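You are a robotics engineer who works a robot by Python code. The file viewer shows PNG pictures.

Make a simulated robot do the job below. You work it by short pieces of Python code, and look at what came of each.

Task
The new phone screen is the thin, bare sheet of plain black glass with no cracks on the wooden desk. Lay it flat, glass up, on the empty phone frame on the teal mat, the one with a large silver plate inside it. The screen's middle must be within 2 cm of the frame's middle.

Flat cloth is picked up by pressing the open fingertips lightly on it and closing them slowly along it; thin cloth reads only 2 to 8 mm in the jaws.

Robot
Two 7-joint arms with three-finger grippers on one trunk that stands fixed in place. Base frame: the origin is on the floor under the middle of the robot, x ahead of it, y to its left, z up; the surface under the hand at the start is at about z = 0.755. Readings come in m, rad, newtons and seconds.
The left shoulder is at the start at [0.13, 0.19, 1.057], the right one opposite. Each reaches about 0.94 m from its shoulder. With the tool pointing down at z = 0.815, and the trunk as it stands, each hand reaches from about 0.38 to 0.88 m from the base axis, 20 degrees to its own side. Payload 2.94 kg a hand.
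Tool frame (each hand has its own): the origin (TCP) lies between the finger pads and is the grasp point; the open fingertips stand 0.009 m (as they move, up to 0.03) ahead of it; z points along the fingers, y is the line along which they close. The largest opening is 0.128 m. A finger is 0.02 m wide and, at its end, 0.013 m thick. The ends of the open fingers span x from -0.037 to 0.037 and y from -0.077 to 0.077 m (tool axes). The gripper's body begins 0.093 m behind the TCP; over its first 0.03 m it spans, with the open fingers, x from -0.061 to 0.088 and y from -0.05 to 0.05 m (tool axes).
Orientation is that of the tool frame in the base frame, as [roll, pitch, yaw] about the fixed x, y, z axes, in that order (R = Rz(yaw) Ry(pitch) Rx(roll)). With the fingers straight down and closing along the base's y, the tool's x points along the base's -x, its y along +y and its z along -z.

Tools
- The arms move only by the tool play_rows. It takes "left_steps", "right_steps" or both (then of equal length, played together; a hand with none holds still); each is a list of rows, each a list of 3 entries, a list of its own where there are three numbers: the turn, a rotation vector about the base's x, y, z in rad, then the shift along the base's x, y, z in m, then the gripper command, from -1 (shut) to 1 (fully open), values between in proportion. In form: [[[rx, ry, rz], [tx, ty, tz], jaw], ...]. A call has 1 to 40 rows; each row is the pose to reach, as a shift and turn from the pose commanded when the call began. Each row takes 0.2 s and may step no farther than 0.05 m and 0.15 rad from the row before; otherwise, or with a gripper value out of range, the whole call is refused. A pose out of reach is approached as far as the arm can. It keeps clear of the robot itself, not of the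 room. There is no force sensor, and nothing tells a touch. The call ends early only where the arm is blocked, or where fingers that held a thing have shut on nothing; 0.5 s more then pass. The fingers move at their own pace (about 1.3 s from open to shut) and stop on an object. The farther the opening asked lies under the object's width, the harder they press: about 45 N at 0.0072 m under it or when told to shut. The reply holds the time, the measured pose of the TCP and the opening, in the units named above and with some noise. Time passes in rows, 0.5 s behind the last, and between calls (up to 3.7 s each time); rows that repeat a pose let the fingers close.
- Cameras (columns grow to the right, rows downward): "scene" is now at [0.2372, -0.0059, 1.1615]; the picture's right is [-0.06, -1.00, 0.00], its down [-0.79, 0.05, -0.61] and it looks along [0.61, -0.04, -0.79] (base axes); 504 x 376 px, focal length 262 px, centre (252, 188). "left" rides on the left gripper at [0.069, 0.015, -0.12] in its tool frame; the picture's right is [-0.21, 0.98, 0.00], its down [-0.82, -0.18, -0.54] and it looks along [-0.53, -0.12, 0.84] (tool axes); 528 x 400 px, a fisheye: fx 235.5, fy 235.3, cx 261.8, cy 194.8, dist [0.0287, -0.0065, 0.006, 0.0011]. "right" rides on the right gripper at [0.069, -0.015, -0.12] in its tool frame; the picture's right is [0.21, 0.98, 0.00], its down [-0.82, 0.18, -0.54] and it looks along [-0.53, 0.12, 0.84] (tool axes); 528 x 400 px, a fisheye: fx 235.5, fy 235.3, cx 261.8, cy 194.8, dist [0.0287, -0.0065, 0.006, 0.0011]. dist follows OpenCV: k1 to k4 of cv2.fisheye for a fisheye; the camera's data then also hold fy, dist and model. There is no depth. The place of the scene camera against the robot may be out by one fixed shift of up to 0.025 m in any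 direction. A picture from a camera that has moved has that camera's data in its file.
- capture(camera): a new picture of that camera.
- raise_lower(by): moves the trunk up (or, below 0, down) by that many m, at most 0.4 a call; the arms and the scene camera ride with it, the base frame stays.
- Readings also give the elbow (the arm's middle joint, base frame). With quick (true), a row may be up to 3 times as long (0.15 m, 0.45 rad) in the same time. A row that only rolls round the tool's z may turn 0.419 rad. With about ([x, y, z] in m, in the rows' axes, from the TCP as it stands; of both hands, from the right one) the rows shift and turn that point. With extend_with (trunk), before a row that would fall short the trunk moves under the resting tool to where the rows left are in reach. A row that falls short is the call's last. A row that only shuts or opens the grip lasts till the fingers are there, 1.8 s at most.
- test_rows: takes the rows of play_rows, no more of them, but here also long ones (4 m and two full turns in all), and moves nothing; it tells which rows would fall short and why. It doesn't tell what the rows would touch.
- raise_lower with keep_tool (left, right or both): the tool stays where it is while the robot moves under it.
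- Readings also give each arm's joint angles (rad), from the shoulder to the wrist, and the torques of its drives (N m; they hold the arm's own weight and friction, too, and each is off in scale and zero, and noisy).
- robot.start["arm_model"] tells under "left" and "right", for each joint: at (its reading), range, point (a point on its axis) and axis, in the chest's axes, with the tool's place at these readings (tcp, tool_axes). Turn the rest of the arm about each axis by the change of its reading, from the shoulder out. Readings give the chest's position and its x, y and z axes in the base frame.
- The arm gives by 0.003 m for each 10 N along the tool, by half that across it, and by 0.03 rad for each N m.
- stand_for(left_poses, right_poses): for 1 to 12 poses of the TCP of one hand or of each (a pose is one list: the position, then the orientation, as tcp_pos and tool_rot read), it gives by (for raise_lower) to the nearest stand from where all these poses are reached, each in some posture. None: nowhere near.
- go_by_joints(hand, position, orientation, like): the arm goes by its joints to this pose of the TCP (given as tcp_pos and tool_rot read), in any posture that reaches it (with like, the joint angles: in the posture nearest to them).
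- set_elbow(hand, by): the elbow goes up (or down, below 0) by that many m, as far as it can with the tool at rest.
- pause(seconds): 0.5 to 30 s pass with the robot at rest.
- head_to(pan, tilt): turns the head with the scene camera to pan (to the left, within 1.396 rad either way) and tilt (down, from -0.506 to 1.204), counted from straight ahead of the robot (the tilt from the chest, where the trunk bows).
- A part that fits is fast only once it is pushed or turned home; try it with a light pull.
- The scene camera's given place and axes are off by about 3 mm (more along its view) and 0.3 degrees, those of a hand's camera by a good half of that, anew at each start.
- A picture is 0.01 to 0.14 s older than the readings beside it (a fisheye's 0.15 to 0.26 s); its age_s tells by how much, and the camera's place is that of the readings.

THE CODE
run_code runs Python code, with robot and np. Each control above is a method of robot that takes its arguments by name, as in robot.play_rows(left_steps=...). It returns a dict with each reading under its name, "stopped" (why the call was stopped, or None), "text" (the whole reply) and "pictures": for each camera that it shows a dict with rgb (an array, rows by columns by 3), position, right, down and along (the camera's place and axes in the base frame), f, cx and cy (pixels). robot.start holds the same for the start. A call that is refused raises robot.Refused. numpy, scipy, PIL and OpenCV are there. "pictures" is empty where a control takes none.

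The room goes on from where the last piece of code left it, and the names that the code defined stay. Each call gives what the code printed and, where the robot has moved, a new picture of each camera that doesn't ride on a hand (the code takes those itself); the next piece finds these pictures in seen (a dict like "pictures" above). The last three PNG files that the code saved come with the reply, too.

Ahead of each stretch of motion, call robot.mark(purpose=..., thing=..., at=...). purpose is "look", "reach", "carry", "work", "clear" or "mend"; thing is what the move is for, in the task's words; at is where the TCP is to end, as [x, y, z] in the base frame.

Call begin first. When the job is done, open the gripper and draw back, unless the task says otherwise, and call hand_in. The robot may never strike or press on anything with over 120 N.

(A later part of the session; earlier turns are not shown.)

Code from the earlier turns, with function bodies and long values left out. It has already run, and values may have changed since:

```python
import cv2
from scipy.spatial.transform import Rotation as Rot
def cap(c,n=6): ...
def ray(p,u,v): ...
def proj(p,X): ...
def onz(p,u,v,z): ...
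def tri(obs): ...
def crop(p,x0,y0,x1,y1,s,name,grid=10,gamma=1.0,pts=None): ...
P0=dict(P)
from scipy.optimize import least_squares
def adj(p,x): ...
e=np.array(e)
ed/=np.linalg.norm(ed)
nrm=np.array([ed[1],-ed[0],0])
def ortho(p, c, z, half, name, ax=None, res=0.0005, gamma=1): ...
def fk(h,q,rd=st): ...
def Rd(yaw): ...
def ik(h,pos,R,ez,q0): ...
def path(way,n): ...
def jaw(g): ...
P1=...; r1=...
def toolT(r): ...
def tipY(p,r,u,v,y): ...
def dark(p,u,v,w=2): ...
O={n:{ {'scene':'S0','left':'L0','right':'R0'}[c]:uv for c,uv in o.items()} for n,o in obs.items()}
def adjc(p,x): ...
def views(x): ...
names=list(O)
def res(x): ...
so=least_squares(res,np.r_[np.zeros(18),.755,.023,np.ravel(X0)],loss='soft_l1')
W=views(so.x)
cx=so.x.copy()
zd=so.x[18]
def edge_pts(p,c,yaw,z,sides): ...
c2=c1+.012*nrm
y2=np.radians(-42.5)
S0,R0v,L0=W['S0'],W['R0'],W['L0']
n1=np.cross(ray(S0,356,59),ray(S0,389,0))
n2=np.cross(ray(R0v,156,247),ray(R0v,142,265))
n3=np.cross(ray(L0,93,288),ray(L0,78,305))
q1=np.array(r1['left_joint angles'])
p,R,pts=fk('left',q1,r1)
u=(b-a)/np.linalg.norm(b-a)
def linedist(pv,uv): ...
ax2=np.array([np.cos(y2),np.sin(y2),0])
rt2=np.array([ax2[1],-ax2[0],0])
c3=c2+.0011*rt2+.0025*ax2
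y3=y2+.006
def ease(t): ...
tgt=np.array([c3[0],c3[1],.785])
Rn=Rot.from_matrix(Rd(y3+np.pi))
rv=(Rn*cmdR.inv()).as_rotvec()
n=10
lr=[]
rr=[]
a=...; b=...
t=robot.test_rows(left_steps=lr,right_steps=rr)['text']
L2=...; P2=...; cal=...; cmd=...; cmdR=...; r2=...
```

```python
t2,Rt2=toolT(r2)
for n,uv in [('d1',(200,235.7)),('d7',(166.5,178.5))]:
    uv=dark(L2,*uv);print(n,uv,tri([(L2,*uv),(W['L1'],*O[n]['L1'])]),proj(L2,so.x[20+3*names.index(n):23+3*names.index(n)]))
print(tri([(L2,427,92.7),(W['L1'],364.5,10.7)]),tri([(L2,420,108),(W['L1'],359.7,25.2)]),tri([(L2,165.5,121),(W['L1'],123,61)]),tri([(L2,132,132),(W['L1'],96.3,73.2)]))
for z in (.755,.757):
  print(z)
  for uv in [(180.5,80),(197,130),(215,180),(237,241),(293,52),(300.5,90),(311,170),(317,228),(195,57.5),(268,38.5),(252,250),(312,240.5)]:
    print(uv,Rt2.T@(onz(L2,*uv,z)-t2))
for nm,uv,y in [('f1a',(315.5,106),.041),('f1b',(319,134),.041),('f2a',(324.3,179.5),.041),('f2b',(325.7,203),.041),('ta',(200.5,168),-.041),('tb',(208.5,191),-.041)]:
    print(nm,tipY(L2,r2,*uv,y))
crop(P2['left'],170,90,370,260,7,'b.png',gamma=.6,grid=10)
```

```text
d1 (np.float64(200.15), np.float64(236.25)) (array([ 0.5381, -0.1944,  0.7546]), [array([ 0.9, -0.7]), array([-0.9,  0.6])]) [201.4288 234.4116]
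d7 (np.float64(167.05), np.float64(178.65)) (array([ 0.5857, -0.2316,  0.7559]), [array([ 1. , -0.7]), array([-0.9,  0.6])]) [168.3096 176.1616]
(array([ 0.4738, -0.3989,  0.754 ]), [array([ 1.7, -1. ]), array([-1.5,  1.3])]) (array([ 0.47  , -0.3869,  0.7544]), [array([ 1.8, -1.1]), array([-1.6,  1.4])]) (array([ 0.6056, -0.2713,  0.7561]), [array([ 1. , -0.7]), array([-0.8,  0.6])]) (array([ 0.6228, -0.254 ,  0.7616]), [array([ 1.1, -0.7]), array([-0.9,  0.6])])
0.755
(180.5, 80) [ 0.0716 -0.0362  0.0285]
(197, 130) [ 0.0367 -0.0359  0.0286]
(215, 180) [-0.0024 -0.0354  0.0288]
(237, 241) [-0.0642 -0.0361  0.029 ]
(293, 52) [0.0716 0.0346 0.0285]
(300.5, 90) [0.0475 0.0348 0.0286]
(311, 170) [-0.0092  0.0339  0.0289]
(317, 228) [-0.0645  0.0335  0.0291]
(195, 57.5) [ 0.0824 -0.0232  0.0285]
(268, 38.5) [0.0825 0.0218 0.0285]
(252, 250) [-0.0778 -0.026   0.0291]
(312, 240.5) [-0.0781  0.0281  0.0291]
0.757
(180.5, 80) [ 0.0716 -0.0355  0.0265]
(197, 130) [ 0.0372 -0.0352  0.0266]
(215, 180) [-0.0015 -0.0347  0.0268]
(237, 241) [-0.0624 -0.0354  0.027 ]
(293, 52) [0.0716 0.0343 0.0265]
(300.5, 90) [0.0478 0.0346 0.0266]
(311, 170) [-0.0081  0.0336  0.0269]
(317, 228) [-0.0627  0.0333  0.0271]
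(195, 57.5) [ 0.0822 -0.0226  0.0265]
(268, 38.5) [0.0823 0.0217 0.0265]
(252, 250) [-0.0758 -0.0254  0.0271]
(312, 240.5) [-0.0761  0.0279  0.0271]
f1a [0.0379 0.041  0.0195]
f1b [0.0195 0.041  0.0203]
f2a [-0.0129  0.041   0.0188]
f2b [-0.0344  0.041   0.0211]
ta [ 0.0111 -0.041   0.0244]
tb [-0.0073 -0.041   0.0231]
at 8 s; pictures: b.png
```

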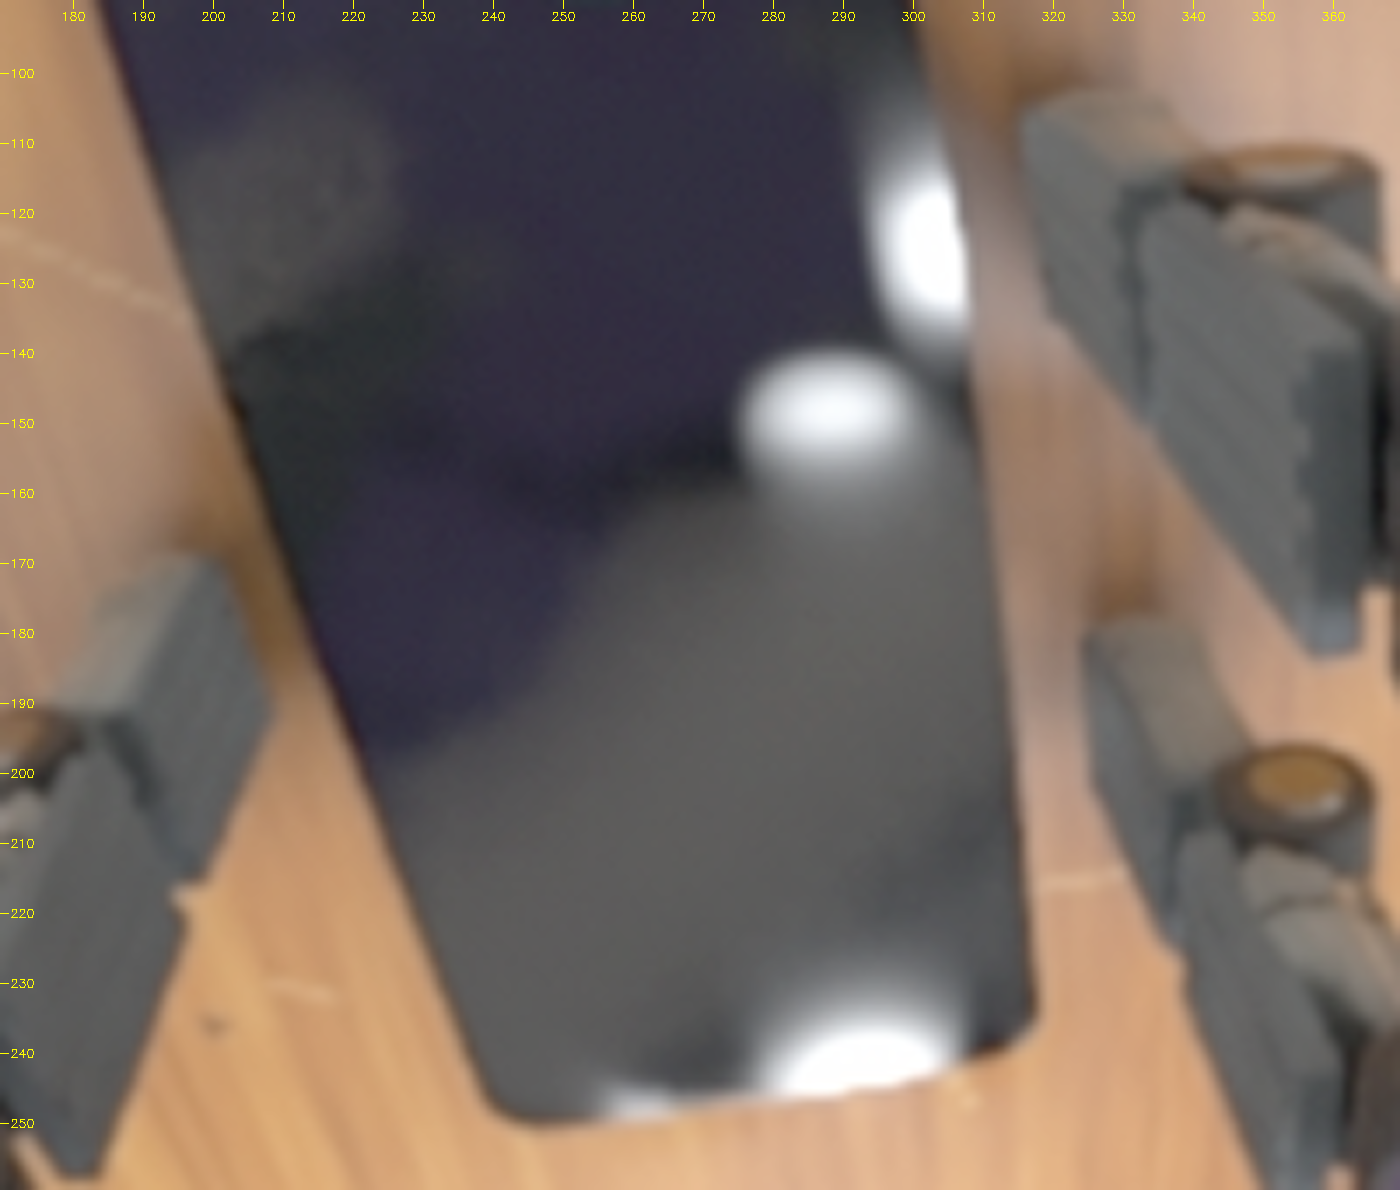

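```python
def show(r):
    for k in ['stopped','clock','left_tcp_pos','left_tool_rot','left_finger_gap','left_joint angles','left_joint torques']: print(k,r[k])
    print('cmd',cmd)
def mv(d,g,n,rv=(0,0,0),g0=None):
    global cmd,cmdR
    d=np.array(d,float);rv=np.array(rv,float)
    rows=[[list(rv*ease(i/n)),list(d*ease(i/n)),jaw(g if g0 is None else g0+(g-g0)*i/n)] for i in range(1,n+1)]
    r=robot.play_rows(left_steps=rows);cmd=cmd+d;cmdR=Rot.from_rotvec(rv)*cmdR;show(r);return r
r3=mv((0,0,-.0065),.082,3)
P3={c:cap(c,4) for c in ['scene','left','right']};S3,L3,R3=cal(P3)
crop(P3['scene'],320,130,440,235,10,'a.png',gamma=.6)
crop(P3['left'],170,90,370,260,7,'b.png',gamma=.6,grid=10)
def relmove(La,ra,Lb,rb,z=.754):
    # motion of the hand between two pictures, from desk texture
    ga=cv2.cvtColor(La['rgb'],cv2.COLOR_RGB2GRAY).astype(np.float32);gb=cv2.cvtColor(Lb['rgb'],cv2.COLOR_RGB2GRAY).astype(np.float32)
    hp=lambda g:(cv2.GaussianBlur(np.log(g+20),(0,0),1.2)-cv2.GaussianBlur(np.log(g+20),(0,0),5))
    ga,gb=hp(ga),hp(gb)
    U=[(u,v) for (x0,x1,y0,y1) in [(60,160,40,165),(70,125,165,262),(320,420,55,90),(210,320,262,268)] for u in range(x0,x1,2) for v in range(y0,y1,2)]
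    X=np.array([onz(La,u,v,z) for u,v in U]);va=np.array([ga[v,u] for u,v in U])
    def f(x):
        uv=proj(adj(Lb,x),X).astype(np.float32)
        from scipy.ndimage import map_coordinates
        return map_coordinates(gb,[uv[:,1],uv[:,0]],order=1)-va
    s=least_squares(lambda y:f((y-1)*.01),np.ones(6),diff_step=1e-2,loss='soft_l1',f_scale=.02);x=(s.x-1)*.01
    tb,Rb=toolT(rb);Rx=Rot.from_rotvec(x[3:]).as_matrix()
    return Lb['position']+x[:3]+Rx@(tb-Lb['position'])-toolT(ra)[0],Rot.from_matrix(Rx@Rb@toolT(ra)[1].T).as_rotvec()
print(relmove(L2,r2,L3,r3))
```

```text
stopped None
clock 8.7
left_tcp_pos [0.5318, -0.2793, 0.7805]
left_tool_rot [3.141, 0.0, -0.734]
left_finger_gap 0.0821
left_joint angles [2.122, 0.148, -1.251, 1.168, -1.737, 1.604, 0.728]
left_joint torques [18.08, 2.22, 7.05, 1.44, 0.05, -0.42, 0.04]
cmd [ 0.5346 -0.2804  0.7785]
(array([-0.0009, -0.0011, -0.0045]), array([-0.0035, -0.0006,  0.0022]))
at 9 s; pictures: scene, a.png, b.png
```

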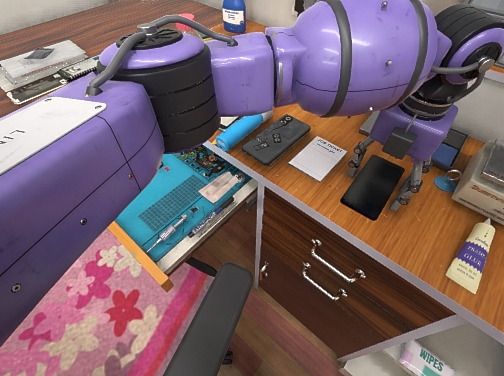

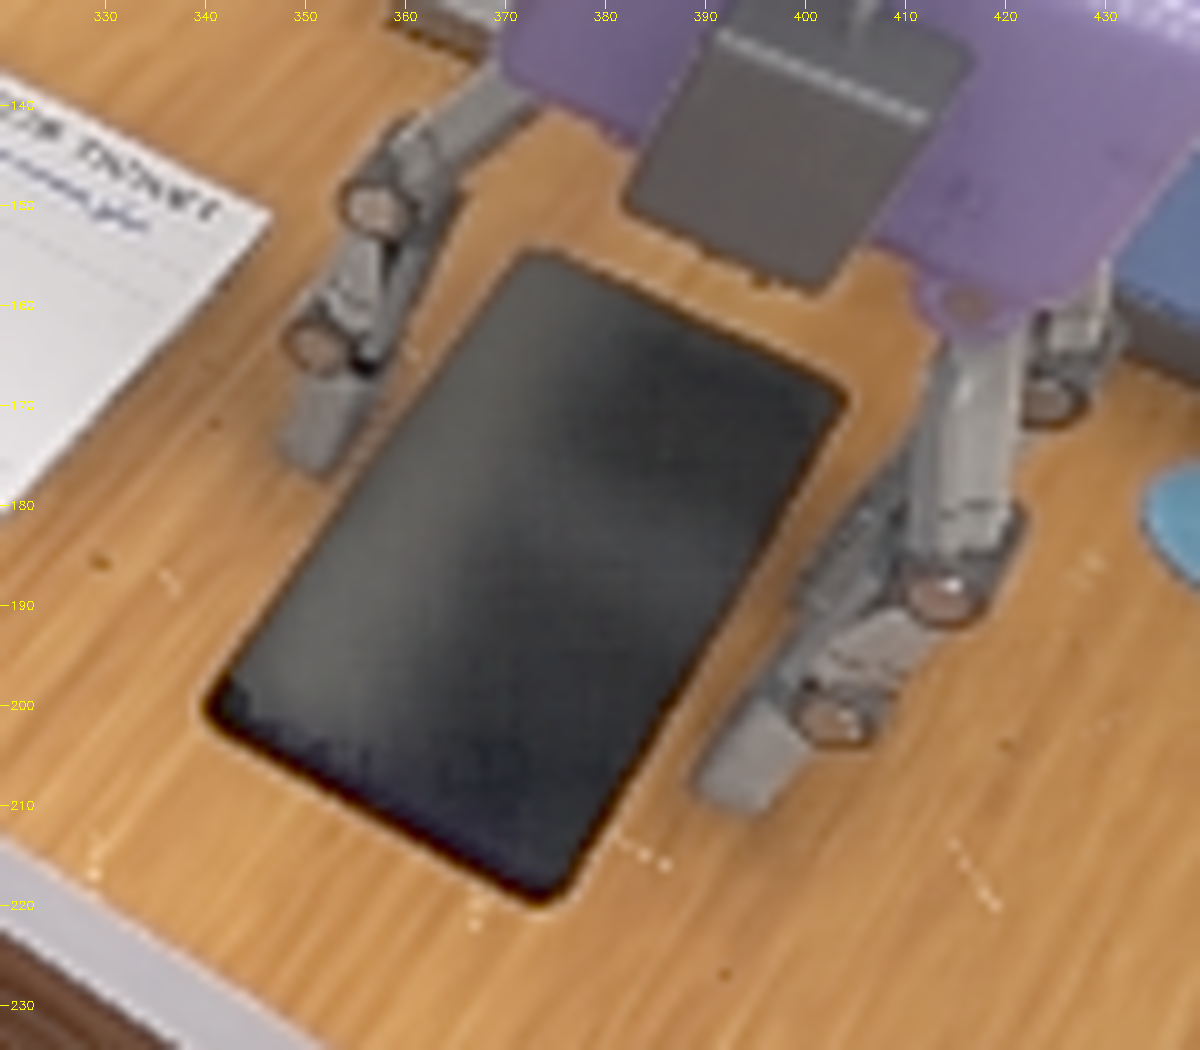

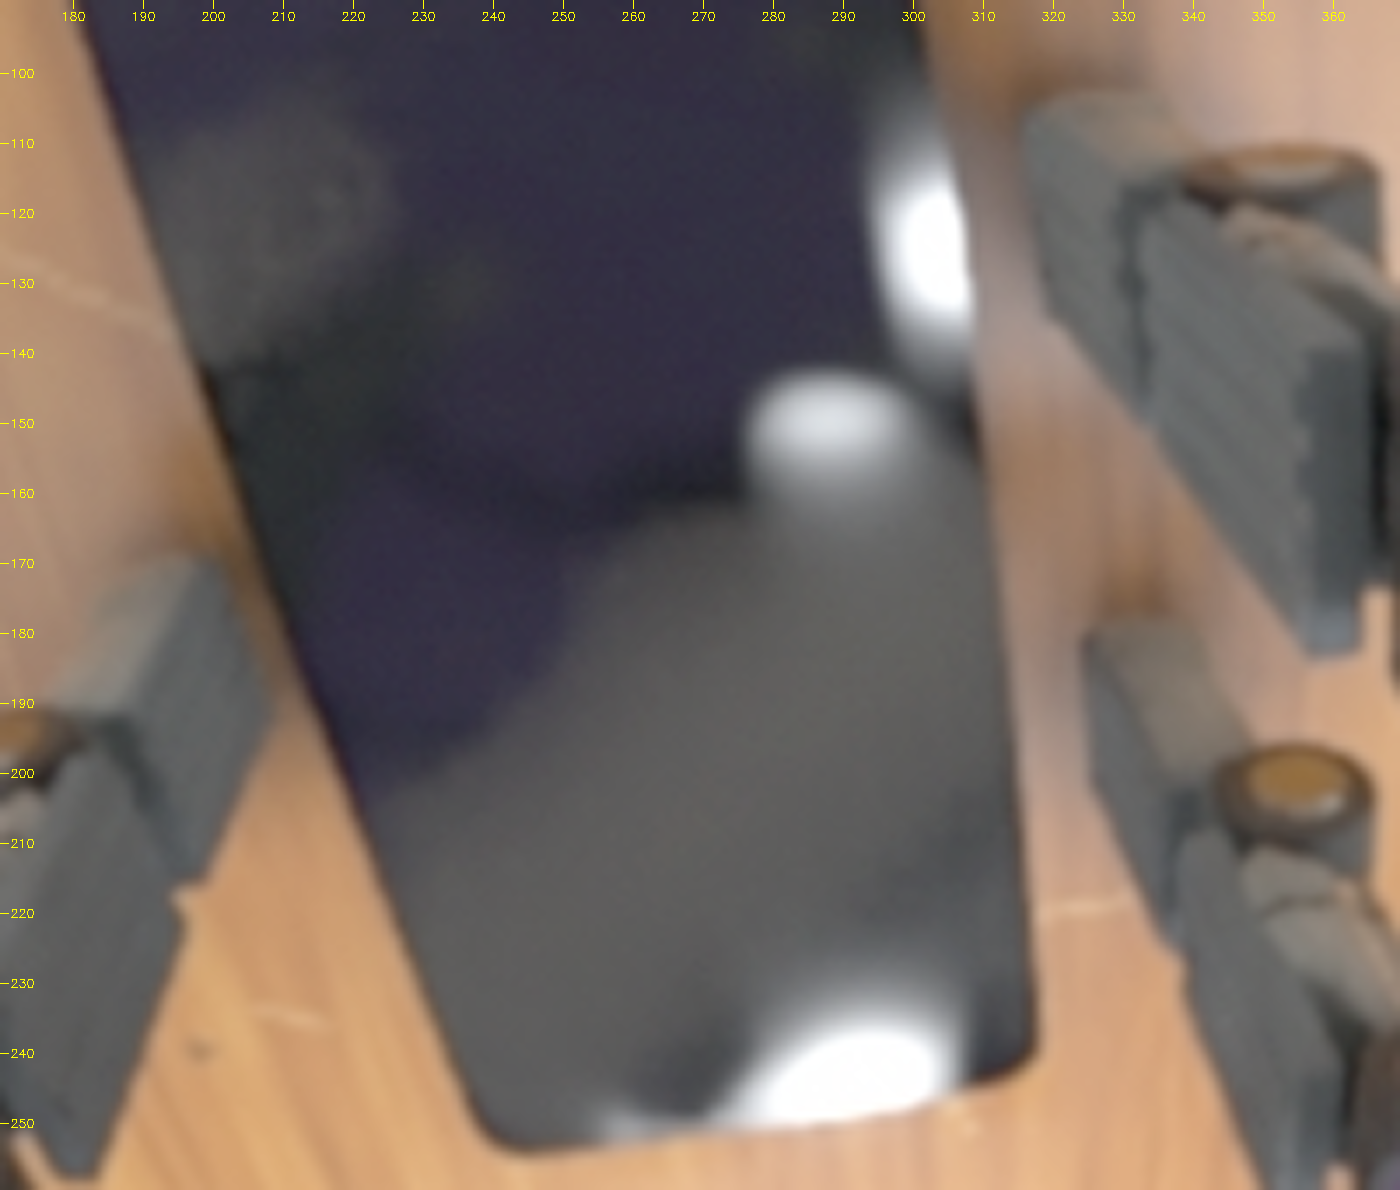

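```python
rows=[[[0,0,0],[0,0,.001*min(i,5)/5],jaw(.082-.0033*min(i,5))] for i in range(1,7)]
r4=robot.play_rows(left_steps=rows);cmd=cmd+[0,0,.001];show(r4)
P4={c:cap(c,4) for c in ['scene','left','right']};S4,L4,R4=cal(P4)
crop(P4['scene'],320,130,440,235,10,'a.png',gamma=.6)
crop(P4['left'],170,90,370,260,7,'b.png',gamma=.6,grid=10)
print(relmove(L3,r3,L4,r4))
```

```text
stopped None
clock 11.3
left_tcp_pos [0.5316, -0.2792, 0.7846]
left_tool_rot [3.141, -0.002, -0.732]
left_finger_gap 0.0648
left_joint angles [2.128, 0.15, -1.248, 1.168, -1.735, 1.607, 0.731]
left_joint torques [15.55, 2.01, 5.35, 1.14, 0.12, -0.43, 0.01]
cmd [ 0.5346 -0.2804  0.7795]
(array([0.    , 0.0004, 0.0039]), array([-0.0009, -0.0035,  0.0038]))
at 11 s; pictures: scene, a.png, b.png
```

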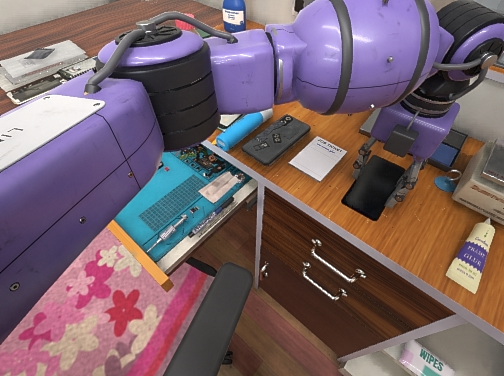

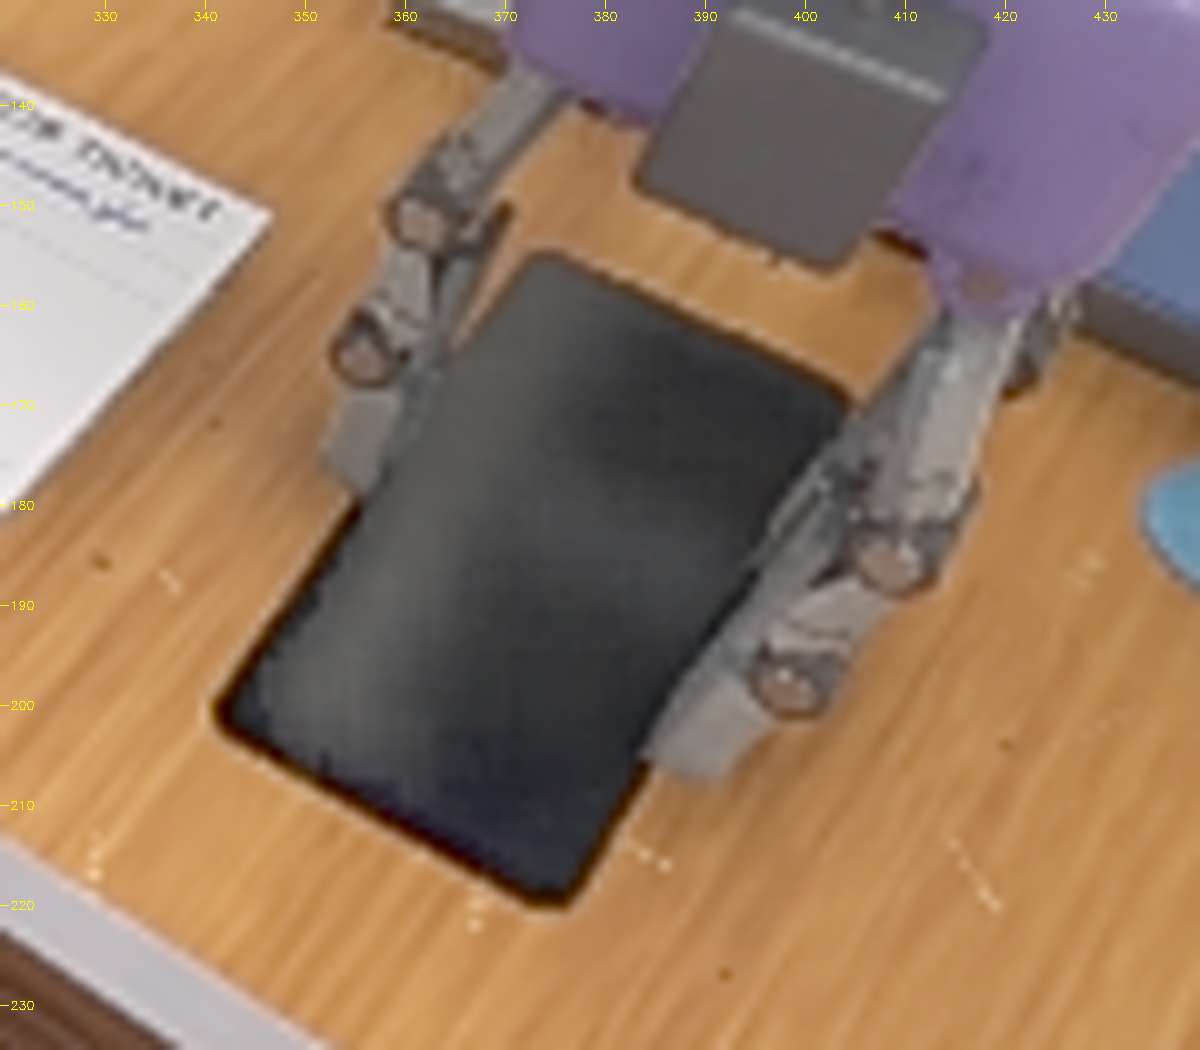

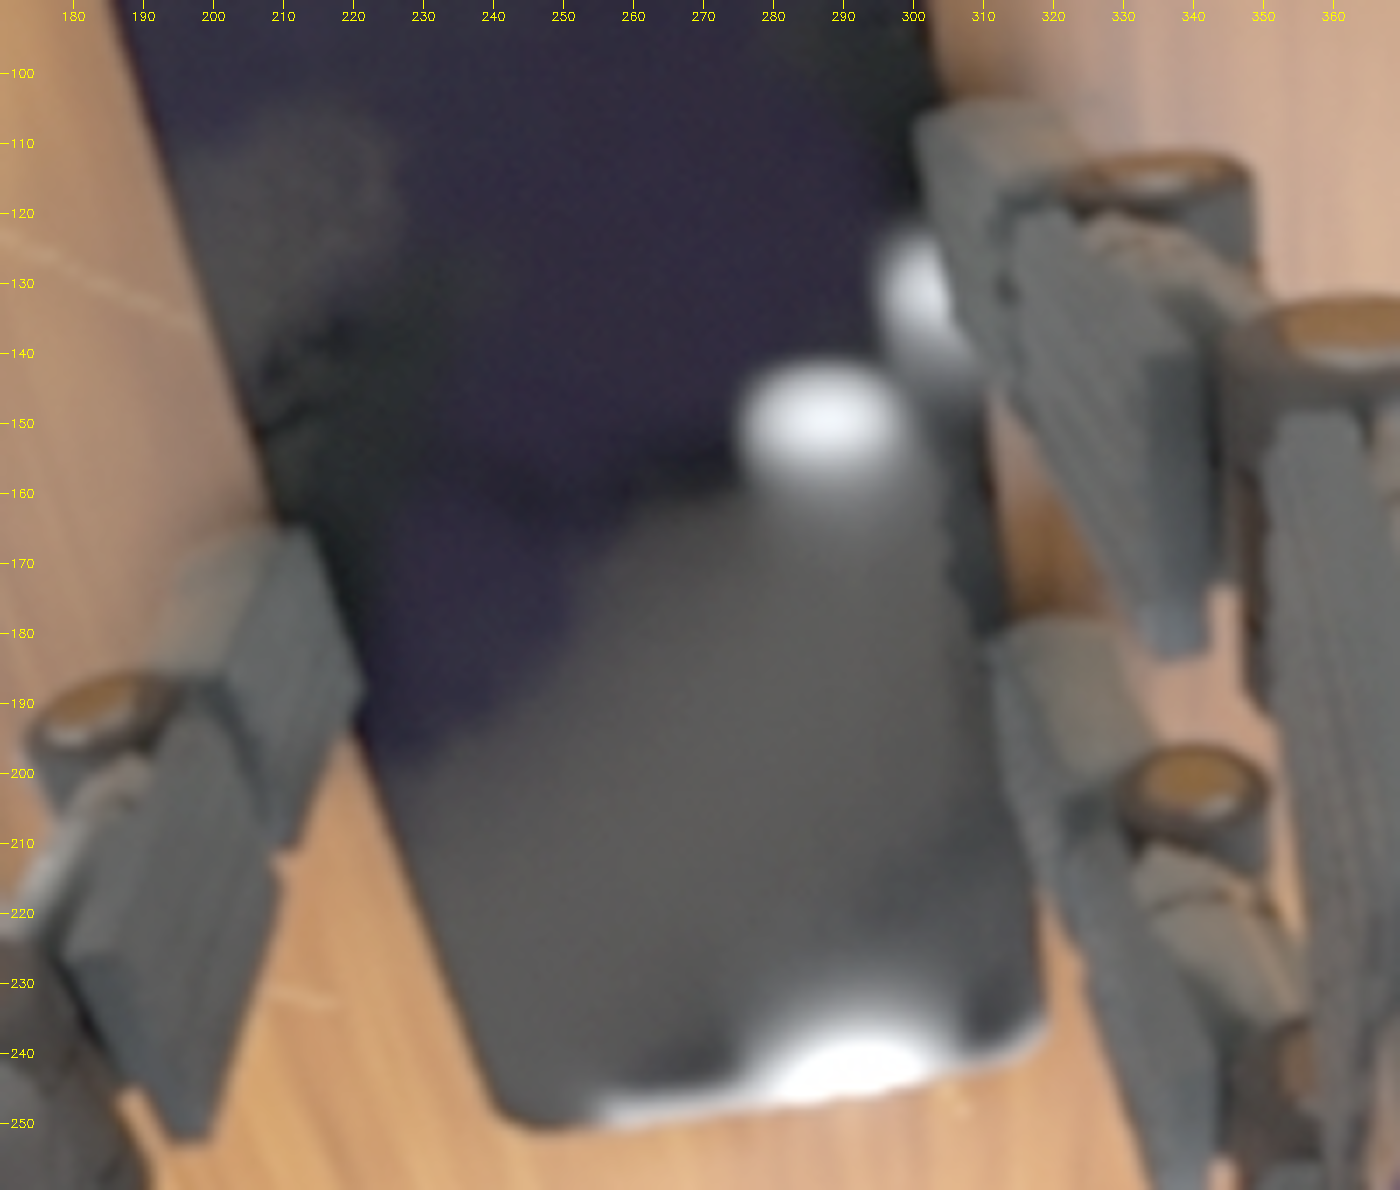

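```python
def tipX(p,r,u,v,x):
    t,R=toolT(r);o=R.T@(p['position']-t);d=R.T@ray(p,u,v);return o+d*(x-o[0])/d[0]
TC=dict(P4['left']);TC.update(position=np.array([.069,.015,-.12]),right=np.array([-.2145,.9767,0]),down=np.array([-.821,-.1803,-.5417]),along=np.array([-.5291,-.1162,.8406]))
def tX(u,v,x):
    d=ray(TC,u,v);return TC['position']+d*(x-TC['position'][0])/d[0]
def capc(p,u,v):
    im=p['rgb'].astype(float);w=(im[...,0]-im[...,2])[v-5:v+5,u-7:u+8];w=np.clip(w-w.max()*.55,0,None)
    yy,xx=np.mgrid[v-5:v+5,u-7:u+8];return (w*xx).sum()/w.sum(),(w*yy).sum()/w.sum()
for p,uv in [(P1,(358,202)),(P2,(354,202)),(P3,(354,202)),(P4,(340,202))]:
    c=capc(p['left'],*uv);print(c,tX(*c,-.015))
for uv in [(324.3,180.3),(310.5,181)]: print(tX(*uv,-.017))
for uv in [(208.5,191),(221.7,188)]: print(tX(*uv,-.01))
P4={c:cap(c,10) for c in ['scene','left','right']}
crop(P4['left'],185,145,245,205,16,'a.png',gamma=.5)
crop(P4['left'],280,90,340,215,10,'b.png',gamma=.5)
crop(P4['right'],130,0,330,130,7,'c.png',gamma=.6)
```

```text
(np.float64(358.65977834777135), np.float64(200.2161835164303)) [-0.015   0.0547 -0.0118]
(np.float64(355.3926472561385), np.float64(200.0930900308601)) [-0.015   0.0529 -0.011 ]
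(np.float64(355.32555760180077), np.float64(200.16748516472276)) [-0.015   0.0528 -0.0111]
(np.float64(340.51285949575583), np.float64(200.20328138857218)) [-0.015   0.0443 -0.0084]
[-0.017   0.0408  0.0205]
[-0.017   0.0313  0.0229]
[-0.01   -0.0422  0.0239]
[-0.01   -0.032   0.0245]
at 11 s; pictures: a.png, b.png, c.png
```

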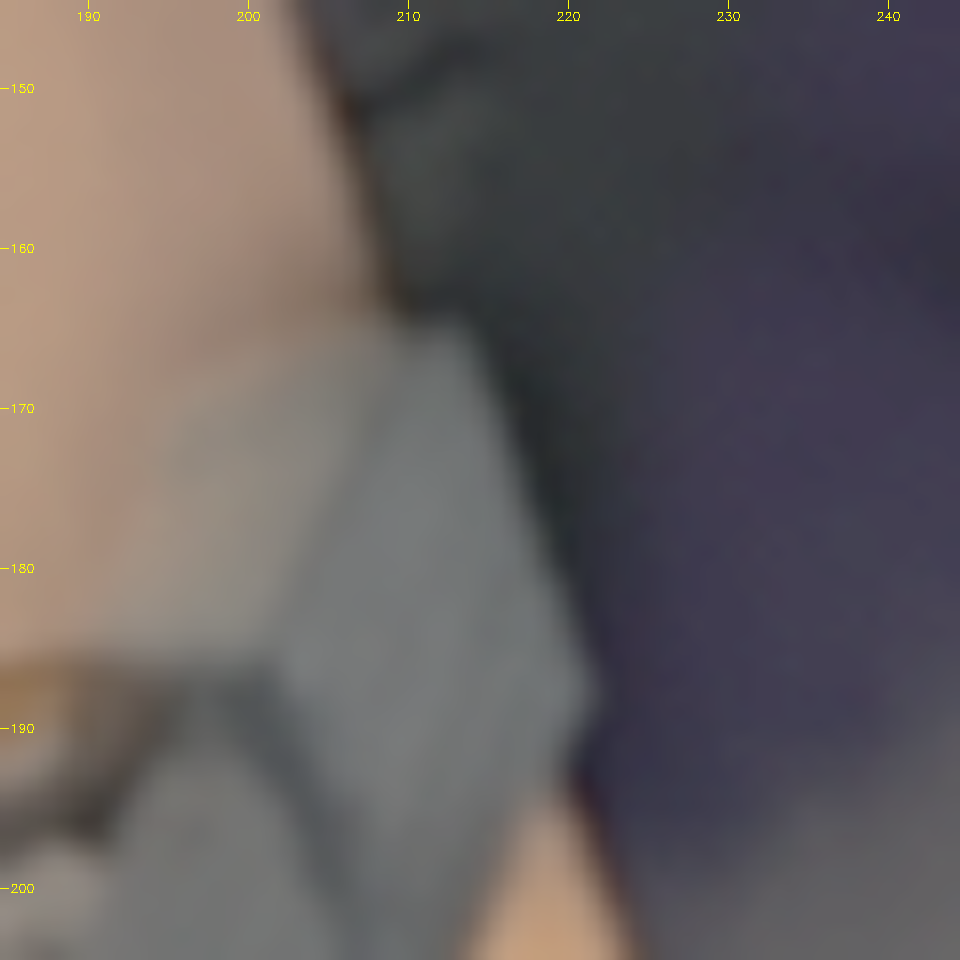

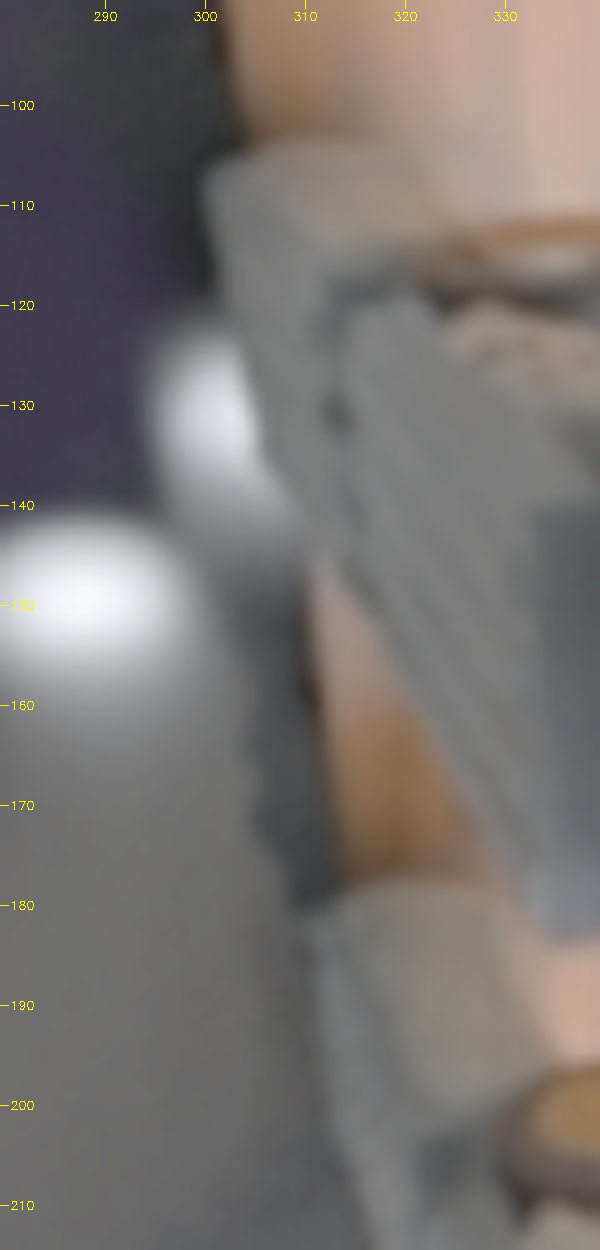

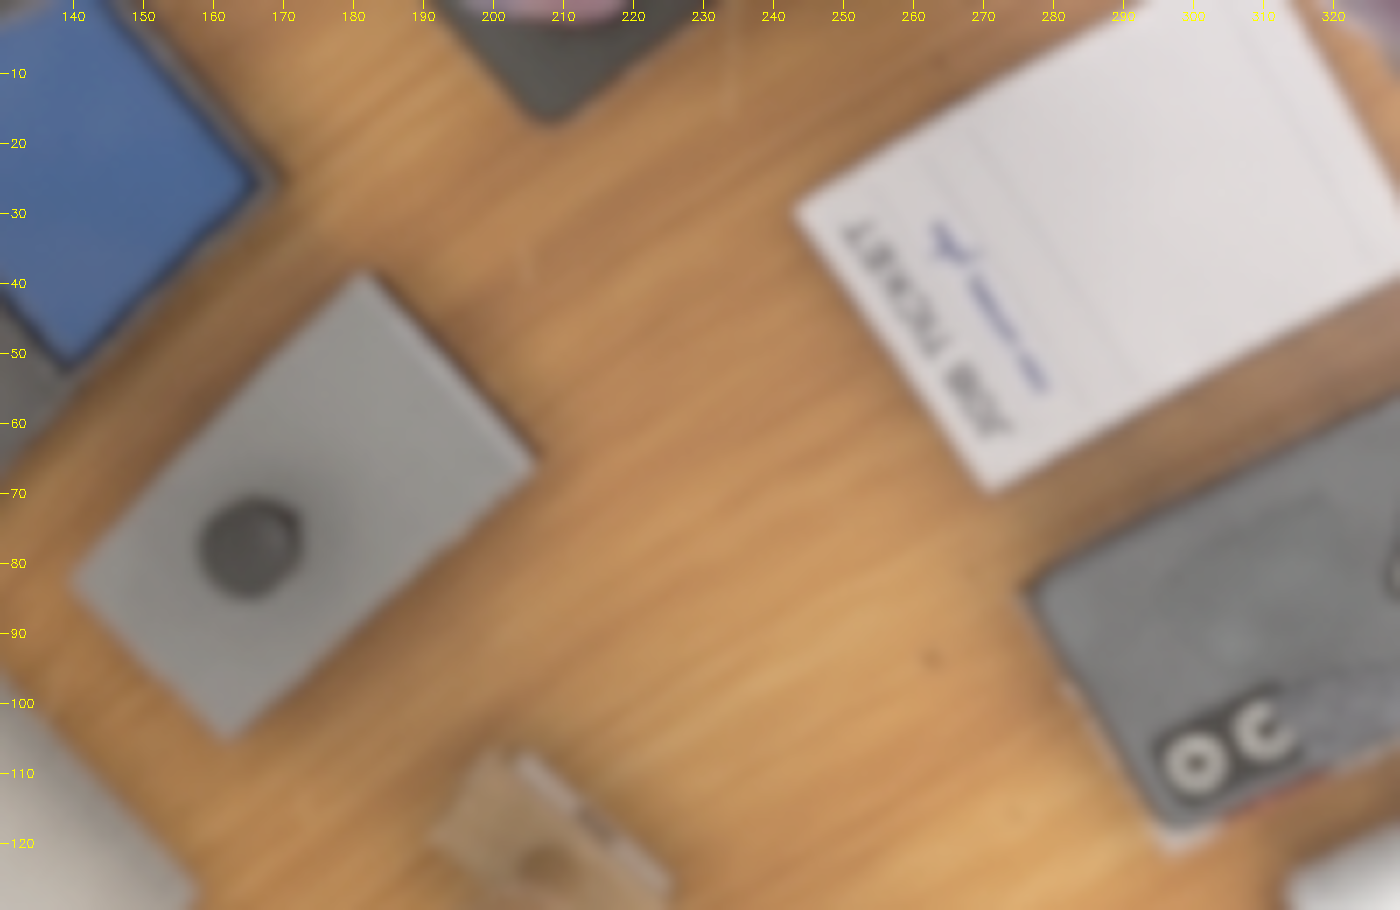

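```python
robot.mark(purpose='carry',thing='new phone screen',at=[float(cmd[0]),float(cmd[1]),float(cmd[2]+.01)])
r5=mv((0,0,.010),.0655,3)
def look(n=4):
    P={c:cap(c,n) for c in ['scene','left','right']}
    crop(P['scene'],320,130,440,235,10,'a.png',gamma=.6)
    crop(P['left'],160,20,380,270,5,'b.png',gamma=.6,grid=10)
    return P,*cal(P)
P5,S5,L5,R5=look()
print(relmove(L4,r4,L5,r5))
```

```text
stopped None
clock 12.3
left_tcp_pos [0.5342, -0.2792, 0.7897]
left_tool_rot [3.141, -0.002, -0.733]
left_finger_gap 0.064
left_joint angles [2.135, 0.155, -1.244, 1.176, -1.73, 1.614, 0.735]
left_joint torques [20.08, 2.82, 8.05, 1.15, 0.11, -0.01, 0.02]
cmd [ 0.5346 -0.2804  0.7895]
(array([0.0027, 0.0003, 0.0041]), array([ 0.0022, -0.0009, -0.0029]))
at 12 s; pictures: scene, a.png, b.png
```

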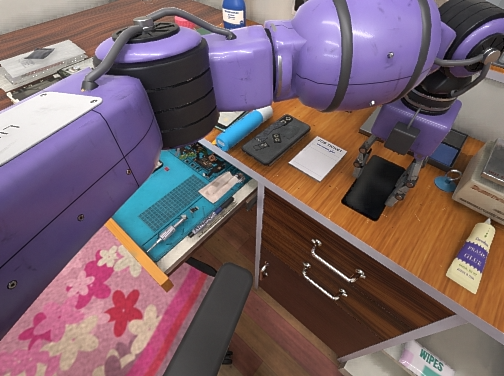

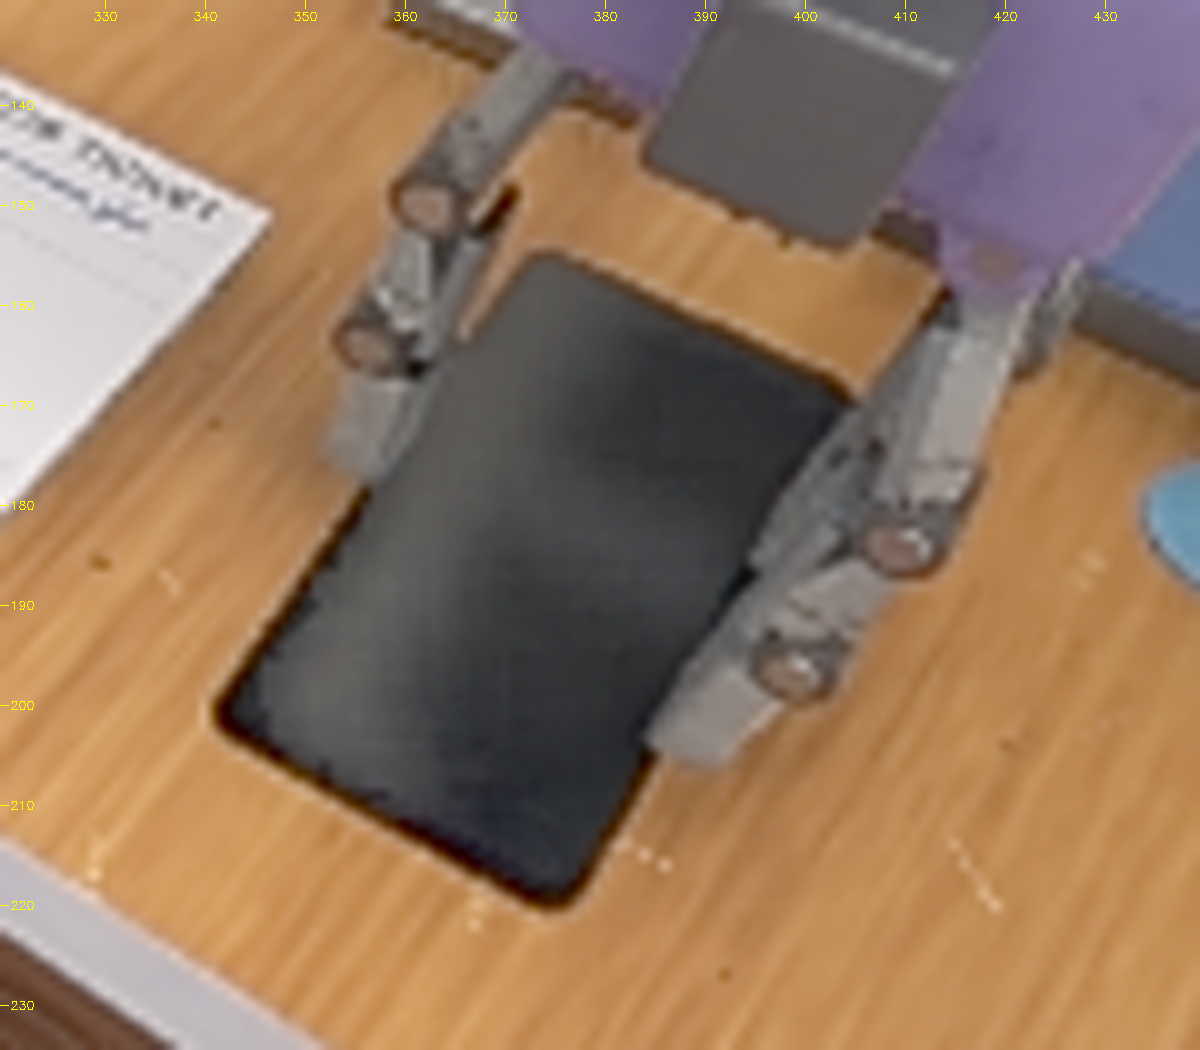

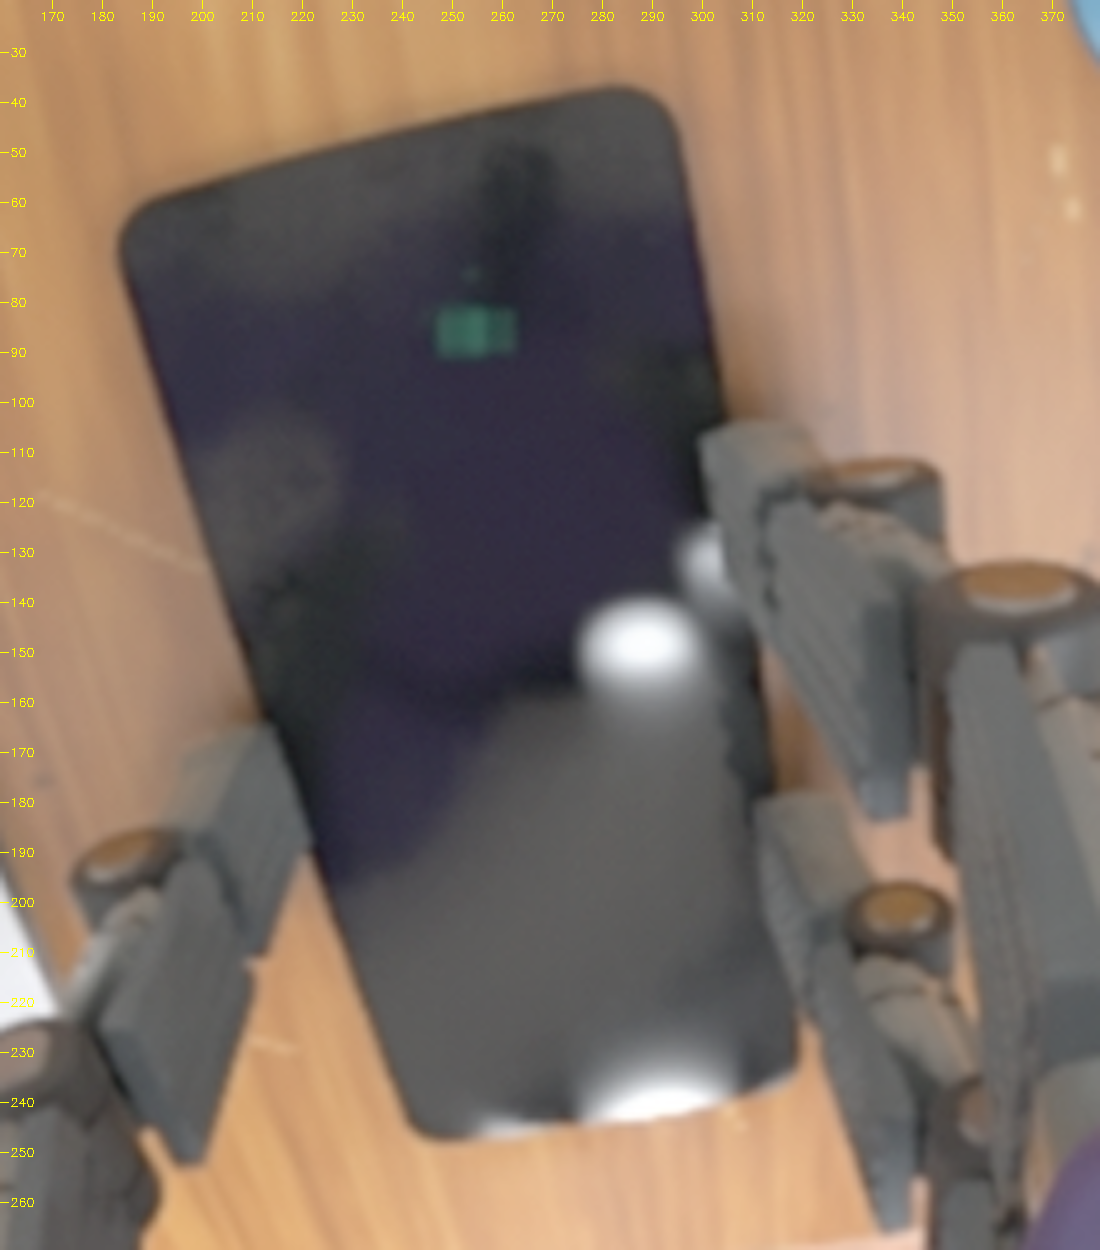

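```python
from scipy.ndimage import map_coordinates
def fit_screen(p,c,yaw,z,sides,chan=None,w=.006):
    ax=np.array([np.cos(yaw),np.sin(yaw),0]);rt=np.array([ax[1],-ax[0],0]);out={}
    im=p['rgb'].astype(float);g=im[...,0] if chan is None else chan(im)
    for nm,rngs in sides.items():
        n,tn,h={'R':(rt,ax,.035),'L':(-rt,ax,.035),'F':(ax,rt,.079),'N':(-ax,rt,.079)}[nm];q=[]
        for rng in rngs:
          for a in np.linspace(*rng,10):
            d=np.arange(-w,w,.0001);X=np.array([c[0],c[1],z])+tn*a+n*(h+d)[:,None]
            uv=proj(p,X);pr=map_coordinates(cv2.GaussianBlur(g,(0,0),.6),[uv[:,1],uv[:,0]],order=3)
            q.append(X[np.argmax(np.abs(np.gradient(pr)))][:2])
        out[nm]=np.array(q)
    def f(x):
        a=np.array([np.cos(x[2]),np.sin(x[2])]);r=np.array([a[1],-a[0]]);o=[]
        for nm,q in out.items():
            n,h={'R':(r,x[3]/2),'L':(-r,x[3]/2),'F':(a,x[4]/2),'N':(-a,x[4]/2)}[nm];o+=list((q-x[:2])@n-h)
        return np.r_[o,(x[3]-.069)*.05,(x[4]-.158)*.05]*1000
    s=least_squares(f,[c[0],c[1],yaw,.069,.158],loss='cauchy',f_scale=.4);return s.x,np.median(np.abs(s.fun))
x5,er=fit_screen(L5,toolT(r5)[0]+.003*ax2,y3,.757,dict(R=[(.045,.07),(-.066,-.056),(-.01,.005)],L=[(.02,.07),(-.066,-.02)],F=[(-.025,.025)],N=[(-.027,.027)]))
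print(x5,er)
g=P5['left']['rgb'].astype(float)
crop(P5['left'],100,220,400,320,5,'a.png',gamma=.7,pts=[proj(L5,e[2]+ed*k) for k in np.arange(-.14,.1,.02)])
print('centre inward',(np.r_[x5[:2],.755]-e[2])@nrm,'along',(np.r_[x5[:2],.755]-e[2])@ed)
```

```text
[ 0.5335 -0.2805 -0.7397  0.0713  0.1603] 0.21337289552193772
centre inward 0.12849106503965962 along -0.04467596783460366
at 12 s; pictures: a.png
```

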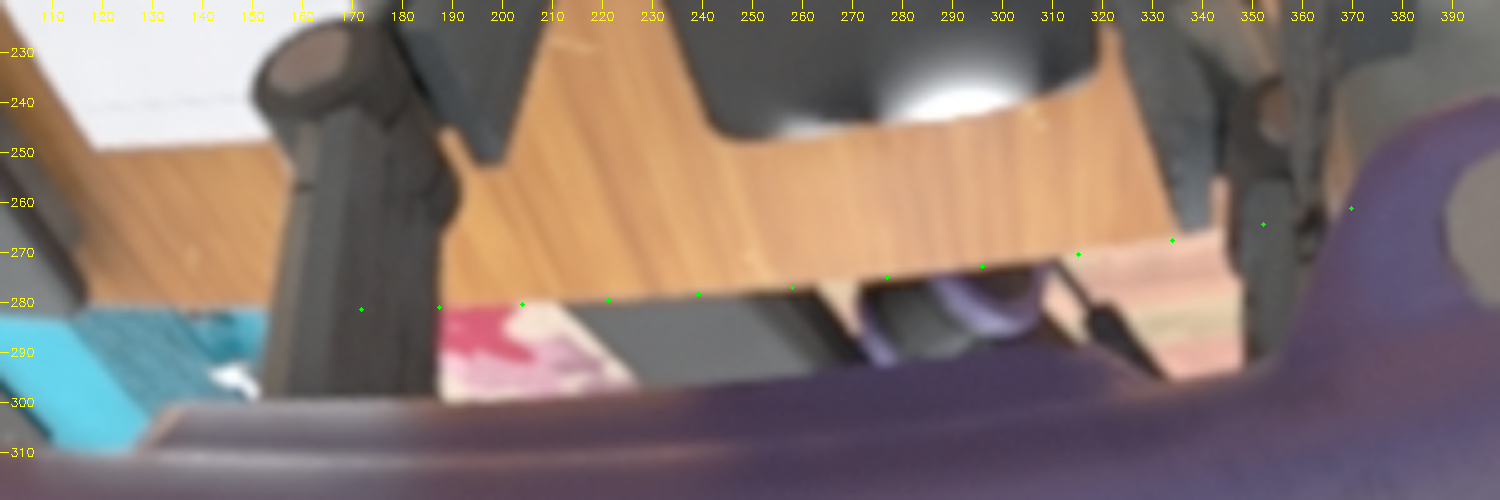

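```python
ys=x5[2];axs=np.array([np.cos(ys),np.sin(ys),0]);cs=np.r_[x5[:2],0]
tp=cs+.033*axs;tp[2]=.7843
d=tp-cmd;n=7;rows=[]
for i in range(1,n+1):
    t=i/n;a=ease(t/.72)
    z=.004*np.sin(np.pi*min(t/.8,1))+d[2]*ease((t-.55)/.45)
    rows.append([[0,0,0],[d[0]*a,d[1]*a,z],jaw(.044)])
t=robot.test_rows(left_steps=rows)['text'];print(t,tp)
print(robot.test_rows(left_steps=[[[0,0,0],[d[0]+.015,d[1],.004],0]])['text'])
if t.startswith('every'):
    robot.mark(purpose='mend',thing='new phone screen',at=[float(v) for v in tp])
    r6=robot.play_rows(left_steps=rows);cmd=tp.copy();show(r6)
    P6,S6,L6,R6=look()
```

```text
every row is in reach [ 0.5579 -0.3028  0.7843]
every row is in reach
stopped stopped in row 4 (left hand): the arm was blocked (arm near the robot's body); the commanded pose is now the measured one
clock 13.5
left_tcp_pos [0.5439, -0.2886, 0.7936]
left_tool_rot [3.138, 0.001, -0.738]
left_finger_gap 0.044
left_joint angles [2.138, 0.112, -1.211, 1.079, -1.752, 1.63, 0.67]
left_joint torques [20.03, 3.31, 7.63, 1.47, 0.16, -0.09, -0.01]
cmd [ 0.5579 -0.3028  0.7843]
at 14 s; pictures: scene, a.png, b.png
```

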